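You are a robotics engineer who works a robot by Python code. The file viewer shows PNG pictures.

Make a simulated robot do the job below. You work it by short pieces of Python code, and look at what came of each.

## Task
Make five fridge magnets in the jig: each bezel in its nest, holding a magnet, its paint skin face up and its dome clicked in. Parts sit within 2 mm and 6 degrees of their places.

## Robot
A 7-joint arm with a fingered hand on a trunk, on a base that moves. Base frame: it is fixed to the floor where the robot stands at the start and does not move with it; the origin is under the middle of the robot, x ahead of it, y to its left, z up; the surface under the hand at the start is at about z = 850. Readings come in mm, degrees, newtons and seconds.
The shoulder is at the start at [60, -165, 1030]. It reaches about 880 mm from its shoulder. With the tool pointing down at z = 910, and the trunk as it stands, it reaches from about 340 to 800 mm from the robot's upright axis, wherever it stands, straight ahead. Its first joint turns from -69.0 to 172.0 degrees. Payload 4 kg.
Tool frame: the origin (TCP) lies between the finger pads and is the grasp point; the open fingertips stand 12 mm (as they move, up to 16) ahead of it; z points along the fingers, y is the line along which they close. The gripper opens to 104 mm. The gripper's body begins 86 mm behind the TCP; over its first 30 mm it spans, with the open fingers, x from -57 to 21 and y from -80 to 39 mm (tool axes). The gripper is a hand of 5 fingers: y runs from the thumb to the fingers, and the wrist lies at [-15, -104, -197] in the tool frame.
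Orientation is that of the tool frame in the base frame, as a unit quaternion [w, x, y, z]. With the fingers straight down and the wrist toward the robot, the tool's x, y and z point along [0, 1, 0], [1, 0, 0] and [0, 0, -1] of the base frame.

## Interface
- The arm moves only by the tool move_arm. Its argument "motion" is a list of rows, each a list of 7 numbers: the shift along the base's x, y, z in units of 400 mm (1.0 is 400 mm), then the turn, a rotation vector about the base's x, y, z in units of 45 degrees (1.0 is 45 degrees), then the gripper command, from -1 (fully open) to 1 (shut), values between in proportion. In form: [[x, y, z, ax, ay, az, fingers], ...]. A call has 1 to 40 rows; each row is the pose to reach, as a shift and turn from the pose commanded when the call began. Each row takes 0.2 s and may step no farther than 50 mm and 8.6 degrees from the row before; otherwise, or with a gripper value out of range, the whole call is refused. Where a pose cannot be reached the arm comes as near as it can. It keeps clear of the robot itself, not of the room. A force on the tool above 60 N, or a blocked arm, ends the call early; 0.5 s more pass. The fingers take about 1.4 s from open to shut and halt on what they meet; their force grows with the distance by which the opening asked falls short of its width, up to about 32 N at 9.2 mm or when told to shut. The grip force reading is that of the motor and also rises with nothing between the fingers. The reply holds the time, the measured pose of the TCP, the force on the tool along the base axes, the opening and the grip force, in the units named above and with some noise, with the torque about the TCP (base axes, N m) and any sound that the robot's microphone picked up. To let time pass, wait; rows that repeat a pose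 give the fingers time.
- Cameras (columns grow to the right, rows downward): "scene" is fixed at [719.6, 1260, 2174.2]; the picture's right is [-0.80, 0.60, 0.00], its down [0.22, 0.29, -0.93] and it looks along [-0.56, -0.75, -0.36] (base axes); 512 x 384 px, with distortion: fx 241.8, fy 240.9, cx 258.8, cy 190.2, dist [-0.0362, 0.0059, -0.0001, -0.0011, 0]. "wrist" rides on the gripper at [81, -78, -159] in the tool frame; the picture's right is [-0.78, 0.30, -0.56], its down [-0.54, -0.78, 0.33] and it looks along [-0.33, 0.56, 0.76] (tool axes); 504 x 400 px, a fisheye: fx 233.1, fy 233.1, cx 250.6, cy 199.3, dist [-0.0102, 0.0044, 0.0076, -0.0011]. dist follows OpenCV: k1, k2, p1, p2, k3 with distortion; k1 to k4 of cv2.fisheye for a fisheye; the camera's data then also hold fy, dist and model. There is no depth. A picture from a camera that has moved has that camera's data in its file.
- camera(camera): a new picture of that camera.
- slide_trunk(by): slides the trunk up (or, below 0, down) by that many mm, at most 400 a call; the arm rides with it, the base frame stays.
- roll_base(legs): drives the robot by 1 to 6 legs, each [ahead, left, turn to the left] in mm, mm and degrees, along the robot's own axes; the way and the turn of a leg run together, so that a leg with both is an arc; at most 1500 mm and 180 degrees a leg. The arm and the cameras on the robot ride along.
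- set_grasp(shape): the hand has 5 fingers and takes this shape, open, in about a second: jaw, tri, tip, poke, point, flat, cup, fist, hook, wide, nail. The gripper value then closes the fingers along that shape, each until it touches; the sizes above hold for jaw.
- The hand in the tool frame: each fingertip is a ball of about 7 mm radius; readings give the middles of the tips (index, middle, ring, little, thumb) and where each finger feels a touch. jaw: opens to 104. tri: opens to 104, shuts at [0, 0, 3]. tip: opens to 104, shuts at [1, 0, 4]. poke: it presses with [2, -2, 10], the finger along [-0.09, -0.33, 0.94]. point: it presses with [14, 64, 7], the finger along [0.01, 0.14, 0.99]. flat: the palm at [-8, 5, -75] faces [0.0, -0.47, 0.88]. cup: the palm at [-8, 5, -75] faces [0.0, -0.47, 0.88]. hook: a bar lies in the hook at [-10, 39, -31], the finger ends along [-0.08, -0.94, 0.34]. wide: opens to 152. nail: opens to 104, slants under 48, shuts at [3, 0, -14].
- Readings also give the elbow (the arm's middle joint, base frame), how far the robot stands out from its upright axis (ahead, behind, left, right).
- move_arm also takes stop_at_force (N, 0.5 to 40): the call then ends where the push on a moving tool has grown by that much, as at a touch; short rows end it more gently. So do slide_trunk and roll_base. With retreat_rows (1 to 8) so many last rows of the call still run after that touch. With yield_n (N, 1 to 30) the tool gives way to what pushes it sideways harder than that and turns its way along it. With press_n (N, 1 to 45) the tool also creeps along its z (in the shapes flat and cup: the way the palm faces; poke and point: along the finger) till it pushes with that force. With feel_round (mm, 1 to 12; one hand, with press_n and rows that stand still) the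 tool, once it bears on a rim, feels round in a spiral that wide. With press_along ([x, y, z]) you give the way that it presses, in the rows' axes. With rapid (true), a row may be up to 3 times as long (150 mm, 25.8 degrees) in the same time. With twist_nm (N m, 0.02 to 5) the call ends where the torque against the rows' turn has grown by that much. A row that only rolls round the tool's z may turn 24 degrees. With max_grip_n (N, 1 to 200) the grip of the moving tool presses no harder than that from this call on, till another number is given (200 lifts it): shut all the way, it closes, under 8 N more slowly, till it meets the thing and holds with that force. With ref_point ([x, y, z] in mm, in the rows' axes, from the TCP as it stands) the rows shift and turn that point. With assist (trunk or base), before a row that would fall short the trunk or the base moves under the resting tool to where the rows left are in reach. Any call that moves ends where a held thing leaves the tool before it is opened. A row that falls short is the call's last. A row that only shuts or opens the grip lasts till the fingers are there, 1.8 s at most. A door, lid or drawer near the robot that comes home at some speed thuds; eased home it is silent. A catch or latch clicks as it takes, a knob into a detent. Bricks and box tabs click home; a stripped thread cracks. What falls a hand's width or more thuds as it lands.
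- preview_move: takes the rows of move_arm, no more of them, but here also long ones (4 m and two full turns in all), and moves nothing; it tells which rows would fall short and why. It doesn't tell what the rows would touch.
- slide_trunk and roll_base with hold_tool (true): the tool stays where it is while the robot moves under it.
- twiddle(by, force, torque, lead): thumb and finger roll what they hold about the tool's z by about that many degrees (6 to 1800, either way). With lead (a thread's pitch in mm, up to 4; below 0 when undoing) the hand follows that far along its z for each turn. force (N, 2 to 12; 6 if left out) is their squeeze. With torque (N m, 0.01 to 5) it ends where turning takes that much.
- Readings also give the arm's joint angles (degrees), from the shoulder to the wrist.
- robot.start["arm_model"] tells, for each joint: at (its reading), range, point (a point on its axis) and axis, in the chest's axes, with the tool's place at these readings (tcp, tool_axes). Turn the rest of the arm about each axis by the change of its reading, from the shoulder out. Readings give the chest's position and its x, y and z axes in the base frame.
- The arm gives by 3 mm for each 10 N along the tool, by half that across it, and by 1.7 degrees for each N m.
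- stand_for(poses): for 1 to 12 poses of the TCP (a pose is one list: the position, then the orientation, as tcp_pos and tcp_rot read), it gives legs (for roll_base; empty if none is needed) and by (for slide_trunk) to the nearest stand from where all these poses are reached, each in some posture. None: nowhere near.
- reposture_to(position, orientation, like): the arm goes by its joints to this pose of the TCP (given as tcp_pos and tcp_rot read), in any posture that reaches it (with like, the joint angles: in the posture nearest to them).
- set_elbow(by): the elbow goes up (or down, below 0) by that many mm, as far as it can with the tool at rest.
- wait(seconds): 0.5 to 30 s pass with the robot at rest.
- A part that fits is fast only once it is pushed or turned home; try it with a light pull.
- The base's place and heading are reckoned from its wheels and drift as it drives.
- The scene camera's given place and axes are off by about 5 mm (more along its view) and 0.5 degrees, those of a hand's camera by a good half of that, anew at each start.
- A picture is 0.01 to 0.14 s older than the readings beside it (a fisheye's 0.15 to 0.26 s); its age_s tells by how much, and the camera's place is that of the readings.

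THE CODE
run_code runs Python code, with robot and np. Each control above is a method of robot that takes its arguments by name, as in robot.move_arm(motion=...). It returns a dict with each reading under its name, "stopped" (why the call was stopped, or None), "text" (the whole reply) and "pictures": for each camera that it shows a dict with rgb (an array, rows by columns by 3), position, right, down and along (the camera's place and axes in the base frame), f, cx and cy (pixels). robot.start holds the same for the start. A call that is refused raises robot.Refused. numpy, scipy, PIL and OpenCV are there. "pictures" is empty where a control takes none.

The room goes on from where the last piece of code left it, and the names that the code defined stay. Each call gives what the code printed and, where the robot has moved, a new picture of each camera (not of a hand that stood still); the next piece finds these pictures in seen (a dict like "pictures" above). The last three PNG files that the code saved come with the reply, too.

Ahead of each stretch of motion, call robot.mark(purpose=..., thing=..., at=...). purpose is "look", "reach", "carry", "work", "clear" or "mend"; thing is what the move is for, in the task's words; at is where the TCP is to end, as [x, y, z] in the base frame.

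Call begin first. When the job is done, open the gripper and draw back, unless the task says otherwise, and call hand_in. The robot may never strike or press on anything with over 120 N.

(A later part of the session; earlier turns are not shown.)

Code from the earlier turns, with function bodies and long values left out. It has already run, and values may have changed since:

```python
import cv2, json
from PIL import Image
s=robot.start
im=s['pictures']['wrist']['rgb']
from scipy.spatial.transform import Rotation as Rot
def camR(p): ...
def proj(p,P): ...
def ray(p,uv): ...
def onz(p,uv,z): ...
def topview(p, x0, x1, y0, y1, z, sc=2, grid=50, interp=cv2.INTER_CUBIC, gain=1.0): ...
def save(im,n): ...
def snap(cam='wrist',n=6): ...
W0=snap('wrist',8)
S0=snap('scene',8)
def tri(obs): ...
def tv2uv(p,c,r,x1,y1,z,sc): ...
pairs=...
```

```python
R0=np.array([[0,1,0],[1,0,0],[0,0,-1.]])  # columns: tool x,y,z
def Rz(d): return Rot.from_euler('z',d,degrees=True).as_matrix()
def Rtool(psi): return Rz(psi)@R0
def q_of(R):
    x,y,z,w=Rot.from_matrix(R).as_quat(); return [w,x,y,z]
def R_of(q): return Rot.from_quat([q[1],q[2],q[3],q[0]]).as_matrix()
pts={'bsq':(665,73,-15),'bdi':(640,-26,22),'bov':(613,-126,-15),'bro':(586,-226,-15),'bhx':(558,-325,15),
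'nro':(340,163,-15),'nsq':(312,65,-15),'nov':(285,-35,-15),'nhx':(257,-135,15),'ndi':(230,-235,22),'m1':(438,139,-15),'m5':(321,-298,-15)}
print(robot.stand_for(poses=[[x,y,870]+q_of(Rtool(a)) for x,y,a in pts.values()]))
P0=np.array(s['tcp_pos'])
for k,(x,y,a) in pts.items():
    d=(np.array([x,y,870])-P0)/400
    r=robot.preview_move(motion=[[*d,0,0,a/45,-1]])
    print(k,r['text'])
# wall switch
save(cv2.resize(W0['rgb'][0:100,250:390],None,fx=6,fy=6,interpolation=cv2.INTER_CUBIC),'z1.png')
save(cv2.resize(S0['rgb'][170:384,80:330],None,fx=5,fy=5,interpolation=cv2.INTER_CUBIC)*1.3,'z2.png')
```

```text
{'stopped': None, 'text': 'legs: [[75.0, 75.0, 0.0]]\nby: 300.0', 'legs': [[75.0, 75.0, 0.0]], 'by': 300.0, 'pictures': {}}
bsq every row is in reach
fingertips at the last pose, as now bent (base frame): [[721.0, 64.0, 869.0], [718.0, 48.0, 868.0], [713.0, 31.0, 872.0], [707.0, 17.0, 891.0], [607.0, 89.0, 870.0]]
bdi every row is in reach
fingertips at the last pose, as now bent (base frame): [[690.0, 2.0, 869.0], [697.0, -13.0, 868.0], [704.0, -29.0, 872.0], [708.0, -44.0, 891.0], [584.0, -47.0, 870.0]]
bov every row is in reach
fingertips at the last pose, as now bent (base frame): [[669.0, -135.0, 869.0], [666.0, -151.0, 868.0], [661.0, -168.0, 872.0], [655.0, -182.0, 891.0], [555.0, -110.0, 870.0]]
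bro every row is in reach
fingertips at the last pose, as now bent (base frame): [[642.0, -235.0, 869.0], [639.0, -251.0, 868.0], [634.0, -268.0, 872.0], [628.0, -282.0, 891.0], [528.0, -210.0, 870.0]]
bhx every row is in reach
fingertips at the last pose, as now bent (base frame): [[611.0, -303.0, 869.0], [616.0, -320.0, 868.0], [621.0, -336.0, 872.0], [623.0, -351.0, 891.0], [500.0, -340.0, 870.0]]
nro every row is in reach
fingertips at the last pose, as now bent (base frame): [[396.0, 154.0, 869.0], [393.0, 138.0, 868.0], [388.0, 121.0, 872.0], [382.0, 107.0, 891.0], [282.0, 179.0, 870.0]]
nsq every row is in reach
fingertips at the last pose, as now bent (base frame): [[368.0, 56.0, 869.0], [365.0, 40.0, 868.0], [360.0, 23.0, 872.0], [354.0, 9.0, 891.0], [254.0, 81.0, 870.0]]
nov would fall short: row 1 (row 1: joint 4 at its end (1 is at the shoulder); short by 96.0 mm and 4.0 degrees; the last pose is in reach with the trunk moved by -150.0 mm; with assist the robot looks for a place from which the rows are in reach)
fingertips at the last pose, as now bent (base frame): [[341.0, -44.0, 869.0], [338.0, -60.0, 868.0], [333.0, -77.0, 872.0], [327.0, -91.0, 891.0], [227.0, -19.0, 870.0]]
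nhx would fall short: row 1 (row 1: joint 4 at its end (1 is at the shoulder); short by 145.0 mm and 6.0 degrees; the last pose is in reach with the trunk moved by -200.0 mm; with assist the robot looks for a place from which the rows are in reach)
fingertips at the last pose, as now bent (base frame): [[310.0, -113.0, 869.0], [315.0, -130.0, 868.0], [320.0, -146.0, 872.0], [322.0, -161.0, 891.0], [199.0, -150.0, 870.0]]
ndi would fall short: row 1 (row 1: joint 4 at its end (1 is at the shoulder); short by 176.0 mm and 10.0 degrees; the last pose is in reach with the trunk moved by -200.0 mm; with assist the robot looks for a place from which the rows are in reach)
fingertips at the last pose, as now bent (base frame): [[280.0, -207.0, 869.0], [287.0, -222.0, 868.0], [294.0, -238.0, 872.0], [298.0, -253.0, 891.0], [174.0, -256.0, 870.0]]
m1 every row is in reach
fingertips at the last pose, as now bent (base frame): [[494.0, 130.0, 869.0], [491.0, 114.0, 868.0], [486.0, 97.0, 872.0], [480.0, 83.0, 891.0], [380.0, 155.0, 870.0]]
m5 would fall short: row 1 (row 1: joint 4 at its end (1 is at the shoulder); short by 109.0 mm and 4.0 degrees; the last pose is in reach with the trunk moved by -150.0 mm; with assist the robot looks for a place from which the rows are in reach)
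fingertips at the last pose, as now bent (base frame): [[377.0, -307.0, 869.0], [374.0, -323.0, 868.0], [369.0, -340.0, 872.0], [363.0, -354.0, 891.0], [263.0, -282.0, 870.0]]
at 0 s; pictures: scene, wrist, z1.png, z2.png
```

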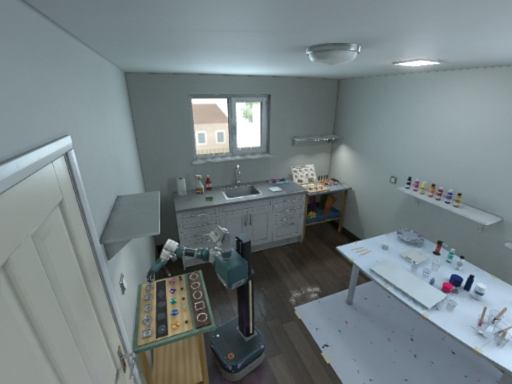

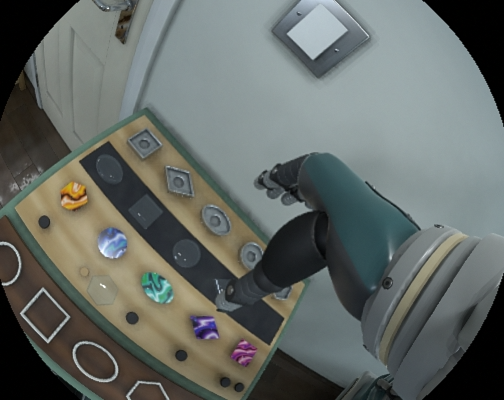

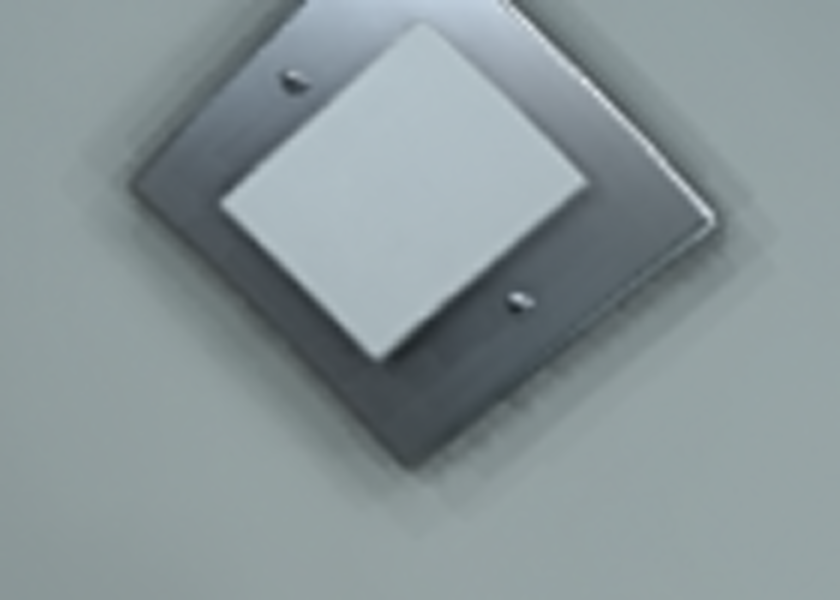

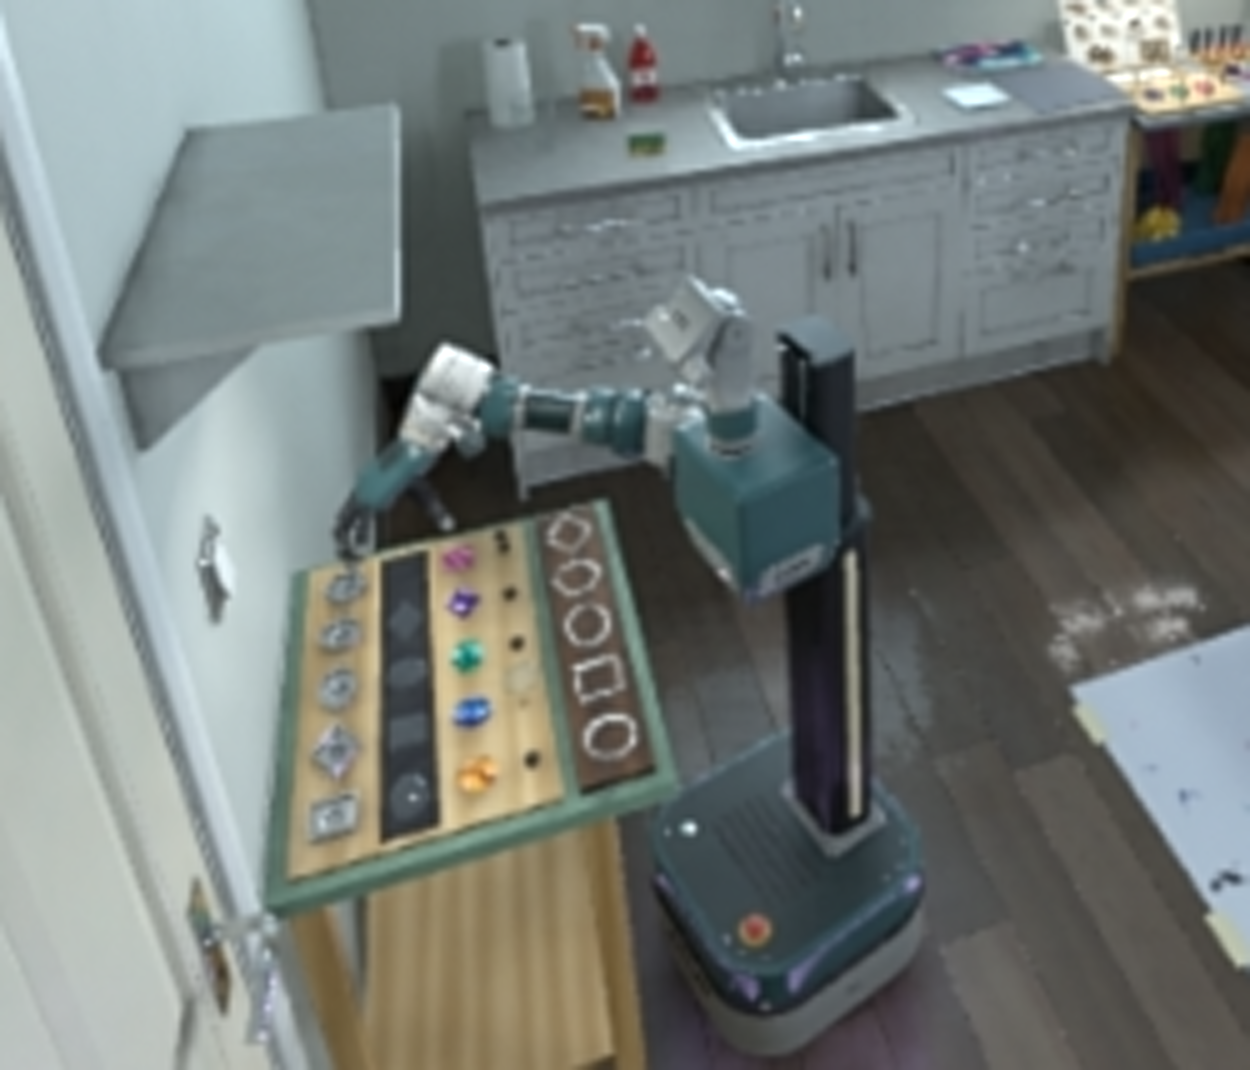

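```python
from scipy.optimize import least_squares
am=s['arm_model']; A_at=np.array(am['at']); A_rng=np.array(am['range']); A_pt=np.array(am['point']); A_ax=np.array(am['axis']); A_ax/=np.linalg.norm(A_ax,axis=1)[:,None]
A_tcp=np.array(am['tcp']); A_R=np.array(am['tool_axes']).T
def rod(a,t):
    K=np.array([[0,-a[2],a[1]],[a[2],0,-a[0]],[-a[1],a[0],0]]); return np.eye(3)+np.sin(t)*K+(1-np.cos(t))*K@K
def fk(q,full=False):
    R=np.eye(3); t=np.zeros(3); P=[];AX=[]
    for i in range(7):
        P.append(R@A_pt[i]+t); AX.append(R@A_ax[i])
        Ri=rod(A_ax[i],np.radians(q[i]-A_at[i])); t=R@(A_pt[i]-Ri@A_pt[i])+t; R=R@Ri
    if full: return R@A_tcp+t,R@A_R,np.array(P),np.array(AX)
    return R@A_tcp+t,R@A_R
mid=A_rng.mean(1); half=(A_rng[:,1]-A_rng[:,0])/2
def ik(p,R,q0,it=80):
    q=q0.copy()
    for k in range(it):
        pp,RR,P,AX=fk(q,True)
        e=np.r_[p-pp,300*Rot.from_matrix(R@RR.T).as_rotvec()]
        J=np.r_[np.cross(AX,pp-P).T,300*AX.T]*np.pi/180
        Jp=J.T@np.linalg.inv(J@J.T+1e-2*np.eye(6))
        n=(q-mid)/half; g=-(n**7)*8
        dq=Jp@e+(np.eye(7)-Jp@J)@g
        m=np.abs(dq).max()
        if m>10: dq*=10/m
        q=np.clip(q+dq,A_rng[:,0],A_rng[:,1])
    pp,RR,P,AX=fk(q,True)
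    return q,np.linalg.norm(p-pp)+300*Rot.from_matrix(R@RR.T).magnitude(),P
def evalstand(bx,by,h,dz,verbose=False,zs=(870,940)):
    worst=999;res=[]
    for k,(x,y,a) in pts.items():
      for z in zs:
        pc=Rz(-h)@(np.array([x-bx,y-by,z-1030-dz])); Rc=Rz(-h)@Rtool(a)
        q,e,P=ik(pc,Rc,A_at,40)
        mg=np.minimum(q-A_rng[:,0],A_rng[:,1]-q); m=mg.min() if e<2 else -e
        if verbose: print(k,z,q.round(0),round(e,1),round(m),'elbow z',round(P[3][2]+1030+dz))
        if m<worst: worst=m;wk=(k,z,int(mg.argmin())+1)
    return round(worst,1),wk
for h in (0,-15):
  for dz in (0,100,200,300):
    for bx,by in((0,0),(-60,0),(-60,80),(-120,30),(-120,100),(-180,50),(-180,120)):
        print(h,dz,bx,by,evalstand(bx,by,h,dz))
```

```text
0 0 0 0 (np.float64(-342.1), ('nhx', 870, 4))
0 0 -60 0 (np.float64(-167.8), ('nhx', 870, 4))
0 0 -60 80 (np.float64(-124.6), ('nhx', 870, 4))
0 0 -120 30 (np.float64(-85.1), ('bhx', 940, 7))
0 0 -120 100 (np.float64(-169.9), ('bhx', 940, 7))
0 0 -180 50 (np.float64(-201.0), ('bhx', 940, 7))
0 0 -180 120 (np.float64(-290.3), ('bhx', 870, 7))
0 100 0 0 (np.float64(-407.2), ('nhx', 940, 4))
0 100 -60 0 (np.float64(-186.9), ('nhx', 940, 4))
0 100 -60 80 (np.float64(-138.6), ('nhx', 940, 4))
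0 100 -120 30 (np.float64(-89.5), ('bhx', 870, 7))
0 100 -120 100 (np.float64(-188.8), ('bhx', 870, 7))
0 100 -180 50 (np.float64(-212.5), ('bhx', 870, 7))
0 100 -180 120 (np.float64(-337.2), ('bhx', 870, 7))
0 200 0 0 (np.float64(-310.1), ('nhx', 940, 4))
0 200 -60 0 (np.float64(-141.4), ('nhx', 940, 4))
0 200 -60 80 (np.float64(-138.1), ('bhx', 870, 7))
0 200 -120 30 (np.float64(-123.0), ('bhx', 870, 7))
0 200 -120 100 (np.float64(-248.6), ('bhx', 870, 7))
0 200 -180 50 (np.float64(-330.3), ('bhx', 870, 7))
0 200 -180 120 (np.float64(-365.8), ('bhx', 870, 7))
0 300 0 0 (np.float64(-304.5), ('ndi', 870, 5))
0 300 -60 0 (np.float64(-163.5), ('ndi', 870, 5))
0 300 -60 80 (np.float64(-217.6), ('bhx', 870, 7))
0 300 -120 30 (np.float64(-223.1), ('bhx', 870, 7))
0 300 -120 100 (np.float64(-416.1), ('bhx', 870, 7))
0 300 -180 50 (np.float64(-369.2), ('bhx', 870, 7))
0 300 -180 120 (np.float64(-443.2), ('bhx', 870, 7))
-15 0 0 0 (np.float64(-201.0), ('nhx', 870, 4))
-15 0 -60 0 (np.float64(-96.0), ('bsq', 870, 2))
-15 0 -60 80 (np.float64(-116.8), ('bhx', 940, 7))
-15 0 -120 30 (np.float64(-183.7), ('bsq', 940, 2))
-15 0 -120 100 (np.float64(-246.9), ('bhx', 940, 7))
-15 0 -180 50 (np.float64(-266.4), ('bhx', 870, 7))
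-15 0 -180 120 (np.float64(-304.0), ('bhx', 870, 7))
-15 100 0 0 (np.float64(-222.9), ('nhx', 940, 4))
-15 100 -60 0 (np.float64(-90.4), ('bsq', 940, 2))
-15 100 -60 80 (np.float64(-129.3), ('bhx', 870, 7))
-15 100 -120 30 (np.float64(-177.1), ('bsq', 940, 2))
-15 100 -120 100 (np.float64(-258.5), ('bhx', 870, 7))
-15 100 -180 50 (np.float64(-287.0), ('bhx', 870, 7))
-15 100 -180 120 (np.float64(-353.8), ('bhx', 870, 7))
-15 200 0 0 (np.float64(-178.4), ('nhx', 940, 4))
-15 200 -60 0 (np.float64(-215.7), ('bsq', 870, 2))
-15 200 -60 80 (np.float64(-169.9), ('bhx', 870, 7))
-15 200 -120 30 (np.float64(-209.4), ('bsq', 940, 2))
-15 200 -120 100 (np.float64(-346.9), ('bhx', 870, 7))
-15 200 -180 50 (np.float64(-288.5), ('bhx', 940, 7))
-15 200 -180 120 (np.float64(-398.5), ('bhx', 870, 4))
-15 300 0 0 (np.float64(-156.0), ('nhx', 870, 5))
-15 300 -60 0 (np.float64(-219.4), ('bsq', 870, 2))
-15 300 -60 80 (np.float64(-281.7), ('bhx', 870, 7))
-15 300 -120 30 (np.float64(-355.7), ('bhx', 870, 7))
-15 300 -120 100 (np.float64(-377.9), ('bhx', 870, 7))
-15 300 -180 50 (np.float64(-386.3), ('bhx', 870, 7))
-15 300 -180 120 (np.float64(-445.7), ('bhx', 870, 7))
at 0 s; pictures: none, as the robot has not moved
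```

```python
import scipy; print(scipy.__version__)
SH=A_pt[1].copy(); WR=A_pt[5].copy(); W_tool=A_R.T@(WR-A_tcp); print(W_tool)
q4s=np.linspace(2,144,143); w4=np.array([rod(A_ax[3],np.radians(a-A_at[3]))@(WR-A_pt[3])+A_pt[3]-SH for a in q4s]); d4=np.linalg.norm(w4,axis=1); print(d4[[0,10,20,40,80,120,130,142]])
def dec3(Rs,a1,a2,a3):
    # Rs (n,3,3)= rot(a1,t1) rot(a2,t2) rot(a3,t3); both branches
    v=Rs@a3; c=v@a1
    k0=(a1@a2)*(a2@a3); kc=a1@a3-k0; ks=a1@np.cross(a2,a3); amp=np.hypot(kc,ks); ph=np.arctan2(ks,kc)
    ac=np.arccos(np.clip((c-k0)/amp,-1,1)); out=[]
    for sg in(1,-1):
        t2=ph+sg*ac; R2=Rot.from_rotvec(t2[:,None]*a2).as_matrix(); u=R2@a3
        up=u-(u@a1)[:,None]*a1; vp=v-(v@a1)[:,None]*a1
        t1=np.arctan2(np.cross(up,vp)@a1,(up*vp).sum(1)); R1=Rot.from_rotvec(t1[:,None]*a1).as_matrix()
        t3=Rot.from_matrix(np.transpose(R1@R2,(0,2,1))@Rs).as_rotvec()@a3
        out.append(np.degrees(np.c_[t1,t2,t3]))
    return out
wrap=lambda a:(a+180)%360-180
PH=np.radians(np.arange(0,360,4.))
def iks(p,R):
    W=p+R@W_tool-SH; d=np.linalg.norm(W)
    i0=d4.argmax()
    if d>d4[i0] or d<d4[-1]: return None
    q4=np.interp(d,d4[i0:][::-1],q4s[i0:][::-1]); R4=rod(A_ax[3],np.radians(q4-A_at[3])); w=R4@(WR-A_pt[3])+A_pt[3]-SH
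    ax=np.cross(w,W); Ra=rod(ax/np.linalg.norm(ax),np.arctan2(np.linalg.norm(ax),w@W))
    Rs=Rot.from_rotvec(PH[:,None]*W/d).as_matrix()@Ra
    Rw=np.transpose(Rs@R4,(0,2,1))@R@A_R.T
    sa=[wrap(a+A_at[:3]) for a in dec3(Rs,*A_ax[:3])]; wa=[wrap(a+A_at[4:]) for a in dec3(Rw,*A_ax[4:])]
    sa=np.where((sa[0][:,1]>sa[1][:,1])[:,None],sa[0],sa[1]); wa=np.where((wa[0][:,1]>0)[:,None],wa[0],wa[1])
    Q=np.c_[sa,np.full(len(PH),q4),wa]; E=Rs@(A_pt[3]-SH)+SH
    return Q,E
def evalstand(bx,by,h,dz,verbose=False,zs=(865,930),P=None):
    worst=999
    for k,(x,y,a) in (P or pts).items():
      for z in zs:
        pc=Rz(-h)@(np.array([x-bx,y-by,z-1030-dz])); Rc=Rz(-h)@Rtool(a)
        o=iks(pc,Rc)
        if o is None: m=-99;j=4
        else:
            Q,E=o; mg=np.minimum(Q-A_rng[:,0],A_rng[:,1]-Q); mm=mg.min(1); mm[(E[:,2]+1030+dz<980)|(E[:,1]>-150)]=-98
            i=mm.argmax(); m=mm[i]; j=mg[i].argmin()+1
            if verbose: print(k,z,Q[i].round(0),round(m),(E[i]+[0,0,1030+dz]).round(),(mm>0).sum())
        if m<worst: worst=m;wk=(k,z,int(j))
        if worst<-50 and not verbose: return worst,wk
    return round(float(worst),1),wk
res=[]
for h in (0,-15,15):
  for dz in (0,100,200,250,300,350):
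    for bx in (-150,-100,-50,0,50):
      for by in (0,60,120,180,240):
        res.append((evalstand(bx,by,h,dz),h,dz,bx,by))
res.sort(key=lambda r:-r[0][0])
for r in res[:30]: print(r)
```

```text
1.16.1
[ -14.98915 -104.43352 -197.26023]
[660.69500774 660.66341413 655.60841409 630.62057123 524.57226846
 355.41694444 305.55398121 242.74990968]
((-4.3, ('bro', 865, 1)), 15, 350, 50, 180)
((-10.7, ('nro', 930, 2)), 15, 350, 50, 120)
((-17.7, ('nro', 865, 2)), 15, 200, -150, 60)
((-20.6, ('m1', 930, 2)), 15, 350, 0, 120)
((-21.1, ('bhx', 865, 1)), 15, 200, -150, 120)
((-22.8, ('nro', 930, 2)), 15, 350, 50, 60)
((-25.8, ('nro', 930, 2)), 15, 350, 0, 60)
((-26.6, ('m1', 930, 2)), 0, 350, 50, 120)
((-27.2, ('nro', 865, 2)), 15, 300, -100, 60)
((-29.2, ('bhx', 865, 1)), 0, 200, -100, 180)
((-29.4, ('nro', 865, 2)), 0, 300, -50, 120)
((-29.8, ('nro', 865, 2)), 15, 300, -50, 60)
((-29.9, ('bsq', 865, 1)), 0, 200, -100, 120)
((-30.0, ('bhx', 865, 1)), 15, 350, -50, 60)
((-33.2, ('bhx', 865, 1)), 0, 350, 50, 180)
((-34.1, ('bhx', 865, 1)), 15, 300, -100, 120)
((-34.2, ('bsq', 865, 1)), 0, 350, 0, 120)
((-35.5, ('bhx', 865, 1)), -15, 300, 50, 240)
((-36.4, ('bhx', 865, 1)), 15, 300, -50, 180)
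((-36.6, ('bhx', 865, 1)), 15, 250, -100, 180)
((-37.2, ('bhx', 865, 1)), 15, 250, -150, 120)
((-38.5, ('bhx', 865, 1)), 15, 350, -50, 120)
((-39.0, ('bhx', 865, 1)), 0, 300, -50, 180)
((-39.6, ('bsq', 865, 1)), -15, 350, 50, 180)
((-40.3, ('bhx', 865, 1)), -15, 250, 0, 240)
((-40.4, ('bsq', 865, 1)), -15, 300, 0, 180)
((-41.1, ('bhx', 865, 1)), 0, 350, 0, 180)
((-43.2, ('bhx', 865, 1)), 15, 350, 0, 180)
((-44.2, ('nro', 865, 1)), 15, 350, -50, 0)
((-44.8, ('bhx', 865, 1)), 0, 300, 0, 240)
at 0 s; pictures: none, as the robot has not moved
```

```python
Q,E=iks(A_tcp,A_R)
for q,e in zip(Q[::3],E[::3]): print(q.round(0),e.round(0), np.round(np.linalg.norm(fk(q)[0]-A_tcp),1), round(np.minimum(q-A_rng[:,0],A_rng[:,1]-q).min()))
print(evalstand(0,0,0,0,True,zs=(865,)))
print(evalstand(-100,60,0,200,True,zs=(865,)))
```

```text
[ -80.  144.  126.  108. -106.  114. -118.] [ 336. -350.   60.] 0.2 -14
[ -89.  150.  138.  108. -115.  124. -122.] [ 359. -319.   23.] 0.2 -23
[ -95.  158.  148.  108. -126.  132. -129.] [ 377. -281.   -9.] 0.2 -29
[-100.  166.  157.  108. -139.  140. -138.] [ 388. -235.  -36.] 0.2 -34
[-103.  175.  165.  108. -157.  145. -152.] [ 393. -185.  -54.] 0.2 -37
[  76.   -5.   -7.  108. -178.  147. -170.] [ 390. -133.  -64.] 0.1 -32
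[ 75. -14.  -0. 108. 160. 146. 172.] [381. -80. -65.] 0.1 -31
[ 76. -23.   7. 108. 142. 141. 158.] [366. -30. -58.] 0.1 -26
[ 78. -33.  16. 108. 128. 134. 147.] [344.  16. -42.] 0.1 -19
[ 82. -42.  26. 108. 117. 125. 140.] [318.  56. -18.] 0.1 -19
[ 89. -50.  38. 108. 108. 116. 136.] [288.  88.  13.] 0.1 -27
[100. -56.  55. 108. 100. 106. 134.] [255. 110.  49.] 0.1 -33
[117. -60.  76. 108.  93.  96. 132.] [222. 122.  89.] 0.1 -37
[136. -60. 100. 108.  87.  86. 132.] [189. 123. 131.] 0.1 -37
[153. -57. 122. 108.  80.  76. 134.] [158. 113. 173.] 0.1 -34
[165. -51. 139. 108.  72.  67. 136.] [130.  93. 214.] 0.1 -28
[173. -43. 152. 108.  64.  57. 140.] [107.  62. 251.] 0.1 -20
[177. -34. 163. 108.  53.  49. 147.] [ 89.  24. 284.] 0.1 -16
[180. -25. 171. 108.  40.  42. 157.] [ 77. -21. 310.] 0.1 -24
[-179.  -16.  179.  108.   22.   36.  170.] [ 73. -71. 328.] 0.1 -113
[-180.   -6. -174.  108.    2.   34. -173.] [  75. -124.  338.] 0.2 -114
[  -1.  177.   14.  108.  -19.   36. -156.] [  84. -176.  340.] 0.2 -30
[  -4.  168.   21.  108.  -37.   41. -141.] [ 100. -227.  332.] 0.2 -21
[  -9.  159.   30.  108.  -51.   47. -131.] [ 122. -273.  316.] 0.2 -12
[ -15.  151.   40.  108.  -62.   56. -124.] [ 148. -313.  292.] 0.2 -4
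[ -23.  145.   52.  108.  -71.   65. -119.] [ 178. -345.  262.] 0.2 2
[ -33.  140.   65.  108.  -79.   75. -117.] [ 211. -367.  226.] 0.2 7
[ -45.  137.   81.  108.  -86.   85. -115.] [ 244. -379.  186.] 0.2 10
[ -58.  137.   97.  108.  -92.   95. -115.] [ 277. -380.  144.] 0.2 8
[ -70.  139.  112.  108.  -99.  105. -116.] [ 308. -370.  101.] 0.2 -4
bsq 865 [ -87.  172.   90.   71. -123.   84. -101.] -25 [ 396. -190. 1051.] 0
bdi 865 [ -69.  150.   65.   89.  -96.   46. -137.] -3 [ 344. -316. 1131.] 0
bov 865 [ -62.  144.   57.  100. -109.   63.  -95.] 3 [ 313. -350. 1156.] 3
bro 865 [ -49.  133.   41.  106. -107.   53. -102.] 14 [ 249. -403. 1177.] 10
bhx 865 [-29. 138.  -1. 100. -30.  17. 160.] 9 [ 198. -388. 1244.] 13
nro 865 [  92.   -7.  -85.  116. -114.  119.  -50.] -98 [ 392. -103. 1045.] 0
nsq 865 [ -79.  173.   91.  136. -104.  113.  -40.] -26 [ 391. -183. 1096.] 0
m1 865 [ -84.  177.   91.  108. -117.  107.  -65.] -30 [ 396. -163. 1066.] 0
(-99.0, ('nov', 865, 4))
bsq 865 [  67.   -7.  -56.   24. -160.   58. -128.] -98 [ 372. -105. 1113.] 0
bdi 865 [  50.   -1.   -4.   50. -165.   65.  160.] -1 [ 331. -157. 1027.] 0
bov 865 [  41.   -1.    3.   66.  169.   71. -168.] -5 [ 297. -159.  988.] 0
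bro 865 [ 41.  -3.  25.  71. 166.  71. 171.] -2 [ 294. -154.  985.] 0
bhx 865 [ 83.  -0. 112.  60. 125.  63.  88.] 23 [ 394. -181. 1183.] 13
nro 865 [ -94.  176.   64.  106. -133.   87.  -52.] -29 [ 396. -169. 1197.] 0
nsq 865 [ -84.  167.   49.  123. -136.   80.  -40.] -20 [ 391. -224. 1255.] 0
nov 865 [ -75.  158.   32.  135. -149.   74.  -32.] -11 [ 369. -282. 1297.] 0
nhx 865 [-60. 144.  -2. 138. 163.  49. -37.] 1 [ 305. -361. 1354.] 1
ndi 865 [-46. 133. -25. 131. 129.  35. -26.] 13 [ 230. -418. 1375.] 21
m1 865 [ -90.  173.   61.   93. -130.   74.  -63.] -26 [ 397. -186. 1219.] 0
m5 865 [ -55.   94.   20.  121. -152.   44.  -97.] 11 [  95. -501. 1235.] 8
(-98.0, ('bsq', 865, 5))
at 0 s; pictures: none, as the robot has not moved
```

```python
def iks(p,R):
    W=p+R@W_tool-SH; d=np.linalg.norm(W)
    i0=d4.argmax()
    if d>d4[i0] or d<d4[-1]: return None
    q4=np.interp(d,d4[i0:][::-1],q4s[i0:][::-1]); R4=rod(A_ax[3],np.radians(q4-A_at[3])); w=R4@(WR-A_pt[3])+A_pt[3]-SH
    ax=np.cross(w,W); Ra=rod(ax/np.linalg.norm(ax),np.arctan2(np.linalg.norm(ax),w@W))
    Rs=Rot.from_rotvec(PH[:,None]*W/d).as_matrix()@Ra
    Rw=np.transpose(Rs@R4,(0,2,1))@R@A_R.T
    sa=[wrap(a+A_at[:3]) for a in dec3(Rs,*A_ax[:3])]; wa=[wrap(a+A_at[4:]) for a in dec3(Rw,*A_ax[4:])]
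    sa=np.where((np.abs(sa[0][:,1])<np.abs(sa[1][:,1]))[:,None],sa[0],sa[1]); wa=np.where((wa[0][:,1]>0)[:,None],wa[0],wa[1])
    Q=np.c_[sa,np.full(len(PH),q4),wa]; E=Rs@(A_pt[3]-SH)+SH
    return Q,E
res=[]
for h in (0,-15,15):
  for dz in (0,100,200,250,300,350):
    for bx in (-150,-100,-50,0,50):
      for by in (0,60,120,180,240):
        res.append((evalstand(bx,by,h,dz),h,dz,bx,by))
res.sort(key=lambda r:-r[0][0])
for r in res[:40]: print(r)
r=res[0]; evalstand(r[3],r[4],r[1],r[2],True)
```

```text
((7.8, ('nov', 930, 5)), 15, 350, -50, 60)
((7.6, ('nhx', 930, 4)), 0, 350, 0, 60)
((5.7, ('nov', 930, 4)), 15, 350, 0, 60)
((4.5, ('nov', 930, 4)), 0, 350, 50, 180)
((4.4, ('nov', 930, 4)), 15, 350, 0, 120)
((4.0, ('nov', 930, 4)), 0, 350, 50, 120)
((3.7, ('m5', 930, 5)), 15, 350, 0, 0)
((3.7, ('nov', 930, 4)), 15, 350, 50, 180)
((3.6, ('bro', 865, 5)), 0, 350, 50, 60)
((3.5, ('nov', 930, 5)), 15, 300, -100, 60)
((3.1, ('m1', 930, 5)), 15, 350, 50, 240)
((2.9, ('nov', 930, 5)), 15, 350, 0, 180)
((2.2, ('nhx', 930, 4)), 15, 200, -150, 60)
((2.2, ('nov', 930, 4)), 15, 200, -150, 120)
((1.8, ('nsq', 930, 5)), 0, 350, 50, 240)
((1.4, ('nov', 930, 5)), 0, 350, 0, 120)
((1.4, ('nov', 930, 4)), 15, 300, -50, 60)
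((1.1, ('nov', 930, 4)), 0, 200, -100, 180)
((1.1, ('bov', 865, 5)), 15, 350, 50, 120)
((0.7, ('nov', 930, 4)), 0, 200, -100, 120)
((0.3, ('bro', 865, 5)), 15, 350, 50, 60)
((-0.1, ('m5', 865, 5)), 15, 350, -50, 0)
((-1.2, ('nov', 865, 5)), 15, 250, -150, 120)
((-2.2, ('nov', 930, 5)), 0, 350, -50, 120)
((-2.6, ('nov', 930, 5)), 0, 300, -50, 120)
((-2.7, ('bro', 865, 5)), 15, 350, 50, 0)
((-3.1, ('nov', 930, 5)), 15, 350, -50, 120)
((-3.9, ('nov', 930, 5)), -15, 350, 50, 180)
((-4.5, ('nsq', 930, 5)), -15, 300, 50, 240)
((-5.4, ('nov', 930, 5)), 0, 350, 0, 180)
((-6.1, ('nov', 865, 5)), -15, 250, 0, 240)
((-6.1, ('nov', 865, 5)), 15, 300, -100, 120)
((-6.5, ('nov', 930, 5)), 15, 350, -100, 120)
((-6.7, ('nsq', 930, 5)), 0, 300, 0, 240)
((-6.8, ('nov', 930, 5)), 15, 350, -50, 180)
((-10.9, ('nov', 865, 5)), 15, 250, -100, 180)
((-10.9, ('nov', 930, 5)), 15, 300, -50, 180)
((-11.8, ('nov', 930, 5)), -15, 300, 0, 180)
((-12.0, ('nov', 865, 5)), 0, 300, -50, 180)
((np.float64(-98.0), ('bsq', 865, 2)), 0, 0, -100, 0)
bsq 865 [  68.   17. -113.   44. -132.   45.  -88.] 32 [ 360. -246. 1248.] 24
bsq 930 [  76.   23. -114.   58. -131.   51.  -86.] 33 [ 366. -280. 1295.] 24
bdi 865 [  67.   39. -112.   59. -121.   17. -135.] 35 [ 308. -364. 1267.] 29
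bdi 930 [  72.   46. -108.   71. -121.   25. -137.] 35 [ 293. -395. 1300.] 28
bov 865 [  74.   45. -125.   71. -146.   36.  -74.] 18 [ 294. -393. 1299.] 22
bov 930 [  80.   52. -122.   81. -142.   42.  -82.] 22 [ 275. -421. 1334.] 22
bro 865 [  52.   61.  -93.   73. -150.   34.  -95.] 14 [ 201. -450. 1268.] 35
bro 930 [  71.   67. -109.   84. -144.   37.  -94.] 20 [ 198. -468. 1325.] 33
bhx 865 [ 50.  68. -97.  59. -34.  12. 126.] 46 [ 166. -472. 1286.] 60
bhx 930 [   9.   34.   27.   71. -134.   65.  143.] 29 [ 119. -363. 1112.] 60
nro 865 [  -4.    1.  -38.  101.  145.   83. -113.] 19 [  52. -157. 1040.] 21
nro 930 [  77.   13. -126.  111. -142.   90.  -34.] 21 [ 381. -225. 1295.] 21
nsq 865 [ -22.   -0.  -21.  115.  144.   70. -128.] 20 [ -50. -154. 1057.] 20
nsq 930 [ -20.   -0.  -23.  125.  145.   82. -133.] 19 [ -41. -155. 1054.] 22
nov 865 [ -34.    5.   -8.  123.  154.   62. -133.] 10 [-114. -193. 1088.] 17
nov 930 [ -34.   -1.   -5.  135.  156.   70. -145.] 8 [-117. -155. 1088.] 13
nhx 865 [  48.   76. -128.  123.  148.   53.  -60.] 16 [ 123. -489. 1307.] 18
nhx 930 [ -44.    3.   26.  135. -149.   59.  161.] 9 [-165. -188. 1123.] 13
ndi 865 [ -40.    1.   43.  115. -123.   60.  125.] 24 [-151. -182. 1112.] 23
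ndi 930 [ -46.    5.   45.  125. -122.   64.  135.] 19 [-174. -206. 1134.] 30
m1 865 [  74.   17. -129.   92. -146.   72.  -44.] 18 [ 372. -246. 1279.] 20
m1 930 [  80.   21. -125.  102. -142.   78.  -47.] 22 [ 374. -271. 1314.] 22
m5 865 [ -20.   -2.   49.  110. -154.   59.  160.] 10 [ -48. -166. 1056.] 16
m5 930 [ -43.   24.   34.  120. -152.   54. -160.] 12 [-139. -311. 1145.] 31
at 0 s; pictures: none, as the robot has not moved
```

```python
allp={'bsq':(660,71,-15),'bdi':(635,-26,22),'bov':(608,-124,-15),'bro':(582,-222,0),'bhx':(555,-320,15),
'nro':(340,160,20),'nsq':(312,65,-15),'nov':(287,-35,-15),'nhx':(260,-133,15),'ndi':(233,-232,22),'m1':(438,135,20),'m4':(328,-258,15),'m5':(323,-292,15),
'shx':(502,117,15),'ssq':(395,-277,-15),'dov':(580,95,-15),'ddi':(498,-200,22)}
def iks2(p,R,flip=False):
    o=iks(p,R)
    if o is None: return None
    Q,E=o
    if flip: Q=Q.copy(); Q[:,4]=wrap(Q[:,4]+180); Q[:,5]*=-1; Q[:,6]=wrap(Q[:,6]+180)
    return Q,E
def ev2(bx,by,h,dz,flip=False,verbose=False,zs=(862,915),P=None):
    worst=999
    for k,(x,y,a) in (P or allp).items():
      for z in zs:
        pc=Rz(-h)@(np.array([x-bx,y-by,z-1030-dz])); Rc=Rz(-h)@Rtool(a)
        o=iks2(pc,Rc,flip)
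        if o is None: m=-99;j=4
        else:
            Q,E=o; mg=np.minimum(Q-A_rng[:,0],A_rng[:,1]-Q); mg[:,3]=np.minimum(mg[:,3]*1.5,Q[:,3]-15); mg[:,5]=np.minimum(mg[:,5],np.abs(Q[:,5])); mm=mg.min(1); mm[(E[:,2]+1030+dz<1000)|(E[:,1]>-230)|(Q[:,0]<-20)]=-98
            i=mm.argmax(); m=mm[i]; j=mg[i].argmin()+1
            if verbose: print(k,z,Q[i].round(0),round(m),(E[i]+[0,0,1030+dz]).round(),(mm>0).sum())
        if m<worst: worst=m;wk=(k,z,int(j))
        if worst<-5 and not verbose: return worst,wk
    return round(float(worst),1),wk
for flip in (False,True):
  res=[]
  for h in (-15,0,15,30):
    for dz in (150,200,250,300,350):
      for bx in (-160,-120,-80,-40,0,40):
        for by in (-60,0,60,120,180,240):
          res.append((ev2(bx,by,h,dz,flip),h,dz,bx,by))
  res.sort(key=lambda r:-r[0][0])
  print('flip',flip)
  for r in res[:20]: print(r)
  r=res[0]; ev2(r[3],r[4],r[1],r[2],flip,True)
```

```text
flip False
((6.0, ('nov', 862, 5)), 15, 200, -160, 120)
((3.2, ('nov', 915, 4)), 15, 150, -160, 120)
((0.3, ('nov', 915, 4)), 30, 200, -160, 60)
((-0.1, ('m1', 862, 5)), 30, 350, 40, 0)
((-0.2, ('nhx', 915, 1)), 30, 300, -80, 0)
((-0.6, ('nov', 862, 5)), 30, 250, -160, 60)
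((-0.6, ('nhx', 915, 5)), 30, 300, -120, 0)
((-1.1, ('nov', 915, 5)), 15, 300, -40, 60)
((-1.5, ('m1', 862, 5)), 15, 350, -40, 60)
((-1.9, ('nhx', 915, 5)), 15, 300, -80, 60)
((-2.2, ('nov', 862, 3)), 30, 200, -160, 120)
((-2.3, ('ssq', 862, 5)), 30, 350, -40, 0)
((-3.1, ('m1', 862, 5)), 15, 350, 0, 60)
((-3.9, ('nov', 862, 5)), 30, 300, -160, 60)
((-4.0, ('ssq', 862, 3)), 30, 350, -80, 0)
((-4.3, ('m1', 862, 5)), 15, 350, 40, 60)
((-4.4, ('nhx', 862, 3)), 30, 250, -160, 0)
((-4.8, ('nov', 862, 5)), 15, 250, -120, 120)
((np.float64(-5.062797694688754), ('ssq', 862, 5)), 15, 350, 0, 0)
((np.float64(-5.105285283996295), ('nhx', 862, 3)), 15, 250, -80, 60)
bsq 862 [  83.   16. -131.   28.  -88.   40. -121.] 13 [ 385. -240. 1181.] 26
bsq 915 [  89.   21. -122.   38.  -98.   46. -119.] 23 [ 381. -268. 1213.] 27
bdi 862 [  52.   23.   -6.   41. -147.   60.  156.] 16 [ 318. -294. 1055.] 37
bdi 915 [  54.   23.   -3.   48. -150.   68.  158.] 14 [ 322. -296. 1062.] 21
bov 862 [  75.   51.  -96.   58. -120.   43. -124.] 43 [ 280. -413. 1169.] 27
bov 915 [  83.   53. -100.   63. -117.   48. -125.] 47 [ 274. -424. 1200.] 27
bro 862 [ 81.  11. 111.  54. 123.  50. 110.] 34 [ 383. -245. 1172.] 48
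bro 915 [ 88.   9. 112.  59. 117.  53. 109.] 32 [ 389. -237. 1214.] 42
bhx 862 [  45.   53.  -17.   33. -108.   57.  137.] 18 [ 221. -430. 1096.] 64
bhx 915 [  45.   56.  -15.   41. -110.   62.  143.] 26 [ 209. -442. 1108.] 63
nro 862 [  90.   43. -123.  117. -150.   58.  -84.] 14 [ 317. -383. 1219.] 20
nro 915 [  98.   45. -123.  122. -142.   59.  -87.] 22 [ 310. -390. 1256.] 21
nsq 862 [  92.   48. -129.  126. -147.   79.  -53.] 17 [ 297. -405. 1228.] 16
nsq 915 [  97.   52. -124.  131. -140.   83.  -59.] 20 [ 280. -420. 1247.] 19
nov 862 [  95.   70. -137.  133. -158.   72.  -63.] 6 [ 189. -477. 1229.] 11
nov 915 [ 103.   75. -133.  139. -150.   76.  -71.] 8 [ 159. -488. 1240.] 15
nhx 862 [106.  10. 140. 129. 137.  72.  24.] 7 [ 381. -232. 1311.] 7
nhx 915 [119.  10. 136. 134. 129.  66.  25.] 11 [ 356. -234. 1378.] 17
ndi 862 [ 92.  17. 125. 118. 126.  90.  28.] 22 [ 378. -279. 1233.] 27
ndi 915 [104.  18. 119. 122. 116.  87.  28.] 28 [ 369. -282. 1298.] 25
m1 862 [  90.   44. -121.  100. -139.   44.  -99.] 25 [ 315. -386. 1223.] 21
m1 915 [  91.   48. -112.  104. -132.   51. -109.] 32 [ 299. -403. 1227.] 22
m4 862 [ 85.  10. 117. 104. 134.  86.  54.] 29 [ 387. -240. 1194.] 30
m4 915 [ 96.  11. 116. 108. 124.  83.  52.] 31 [ 386. -247. 1260.] 27
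m5 862 [ 86.  16. 118.  99. 131.  85.  53.] 29 [ 377. -276. 1199.] 36
m5 915 [ 97.  17. 115. 103. 121.  83.  51.] 32 [ 375. -282. 1264.] 37
shx 862 [  86.   42. -114.   87. -131.   42. -110.] 33 [ 320. -378. 1205.] 23
shx 915 [  86.   46. -105.   91. -127.   50. -117.] 37 [ 307. -393. 1211.] 24
ssq 862 [ -20.   58.   20.   99. -139.   59. -148.] 24 [  17. -454. 1059.] 17
ssq 915 [105.  10. 124. 103. 128.  52.  75.] 23 [ 380. -238. 1308.] 20
dov 862 [  81.   32. -107.   65. -128.   57.  -97.] 36 [ 353. -324. 1181.] 24
dov 915 [  86.   34. -104.   69. -126.   62.  -99.] 38 [ 349. -337. 1204.] 24
ddi 862 [ 88.   9. 120.  74. 124.  67.  73.] 27 [ 390. -232. 1212.] 33
ddi 915 [ 99.  10. 123.  79. 114.  64.  72.] 24 [ 387. -237. 1272.] 34
flip True
((10.9, ('ndi', 862, 3)), 30, 350, -120, 60)
((9.7, ('bhx', 862, 4)), 15, 300, -80, 180)
((9.5, ('ndi', 862, 1)), 15, 350, 0, 120)
((9.3, ('nhx', 862, 3)), 30, 300, -120, 60)
((8.6, ('nhx', 915, 4)), 30, 300, -120, 0)
((8.6, ('ndi', 862, 3)), 30, 300, -120, 120)
((8.4, ('nhx', 915, 3)), 15, 350, -80, 120)
((8.2, ('nov', 915, 4)), 30, 250, -160, 60)
((7.6, ('ddi', 915, 3)), 30, 350, 40, 0)
((7.4, ('ndi', 915, 7)), 0, 350, 40, 180)
((7.2, ('nhx', 862, 3)), 15, 200, -160, 120)
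((7.1, ('nhx', 862, 3)), 0, 350, 40, 240)
((6.9, ('nsq', 915, 4)), -15, 300, 40, 240)
((6.8, ('m4', 862, 3)), 30, 350, -80, 0)
((6.3, ('nov', 915, 4)), 15, 250, -120, 120)
((6.3, ('m5', 915, 3)), 30, 350, 0, 120)
((6.2, ('nsq', 915, 4)), 0, 300, 0, 240)
((6.1, ('ndi', 862, 3)), 30, 350, -80, 60)
((5.8, ('m5', 915, 6)), 30, 350, 0, 60)
((4.9, ('ndi', 862, 3)), 30, 300, -80, 180)
bsq 862 [ 47.  23. -37.  31.  11. -47.  60.] 16 [ 299. -287. 1175.] 39
bsq 915 [ 45.  30. -39.  47.  15. -58.  60.] 32 [ 283. -321. 1180.] 37
bdi 862 [ 31.  39. -22.  46.  51. -38.  -8.] 31 [ 212. -370. 1158.] 54
bdi 915 [ 29.  43. -20.  58.  48. -45.  -1.] 43 [ 196. -391. 1168.] 47
bov 862 [ 18.  43. -14.  60.  19. -48.  48.] 45 [ 153. -390. 1145.] 49
bov 915 [ 16.  46. -11.  70.  21. -56.  47.] 55 [ 141. -407. 1158.] 44
bro 862 [  7.  39.  17.  58.  36. -44.  -3.] 43 [ 109. -380. 1123.] 72
bro 915 [  5.  38.  24.  68.  33. -54.  -2.] 53 [ 101. -380. 1122.] 71
bhx 862 [  4.  50.  16.  42.  76. -43. -46.] 27 [  92. -426. 1168.] 69
bhx 915 [ -3.  51.  24.  54.  69. -49. -36.] 39 [  66. -433. 1173.] 69
nro 862 [ 43.  48. -91. 106.   6. -64.  96.] 51 [ 222. -401. 1201.] 30
nro 915 [  56.   51. -102.  114.   12.  -68.  100.] 45 [ 247. -414. 1249.] 29
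nsq 862 [-15.  16. -15. 113. -23. -78.  67.] 37 [ -11. -254. 1059.] 30
nsq 915 [-15.  13. -11. 122. -23. -85.  59.] 30 [ -11. -234. 1054.] 29
nov 862 [-14.  57. -41. 120.  -8. -77. 107.] 36 [  27. -443. 1189.] 15
nov 915 [-15.  62. -36. 129.  -3. -82. 106.] 22 [  30. -459. 1215.] 13
nhx 862 [ -4.  85. -73. 118. -32. -46. 128.] 39 [  60. -500. 1331.] 3
nhx 915 [151.  85. 132. 127. -31. -49. 131.] 15 [  75. -503. 1386.] 1
ndi 862 [  47.    9.  136.  109.  -10. -104. -134.] 11 [ 291. -231. 1142.] 7
ndi 915 [157.  79. 109. 117. -63. -47. 159.] 13 [  82. -500. 1424.] 19
m1 862 [ 12.  35. -33.  93.  10. -57.  48.] 57 [ 131. -352. 1107.] 31
m1 915 [ 37.  53. -68. 101.  19. -58.  72.] 57 [ 195. -423. 1209.] 30
m4 862 [  48.    9.  125.   99.  -10.  -92. -116.] 22 [ 298. -233. 1150.] 12
m4 915 [  60.   15.  127.  107.  -22.  -95. -124.] 20 [ 334. -265. 1210.] 25
m5 862 [  43.   13.  124.   94.   -8.  -93. -113.] 22 [ 275. -254. 1135.] 16
m5 915 [-19.   9.  67. 103.  48. -76. -46.] 32 [ -45. -234. 1063.] 30
shx 862 [ 17.  33. -28.  82.  13. -55.  42.] 55 [ 158. -339. 1107.] 32
shx 915 [ 29.  47. -50.  90.  22. -58.  59.] 57 [ 188. -402. 1176.] 31
ssq 862 [-18.  13.  48.  95.  22. -55.   1.] 36 [ -30. -256. 1065.] 15
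ssq 915 [-19.  15.  50. 103.  23. -64.   3.] 38 [ -37. -267. 1070.] 21
dov 862 [ 34.  31. -41.  62.   9. -63.  73.] 47 [ 237. -326. 1141.] 33
dov 915 [ 62.  44. -93.  71.  35. -61.  96.] 54 [ 286. -385. 1261.] 33
ddi 862 [ -7.  31.  31.  75.  49. -54. -33.] 54 [  42. -346. 1094.] 58
ddi 915 [-11.  36.  31.  84.  51. -58. -24.] 55 [  24. -371. 1113.] 46
at 0 s; pictures: none, as the robot has not moved
```

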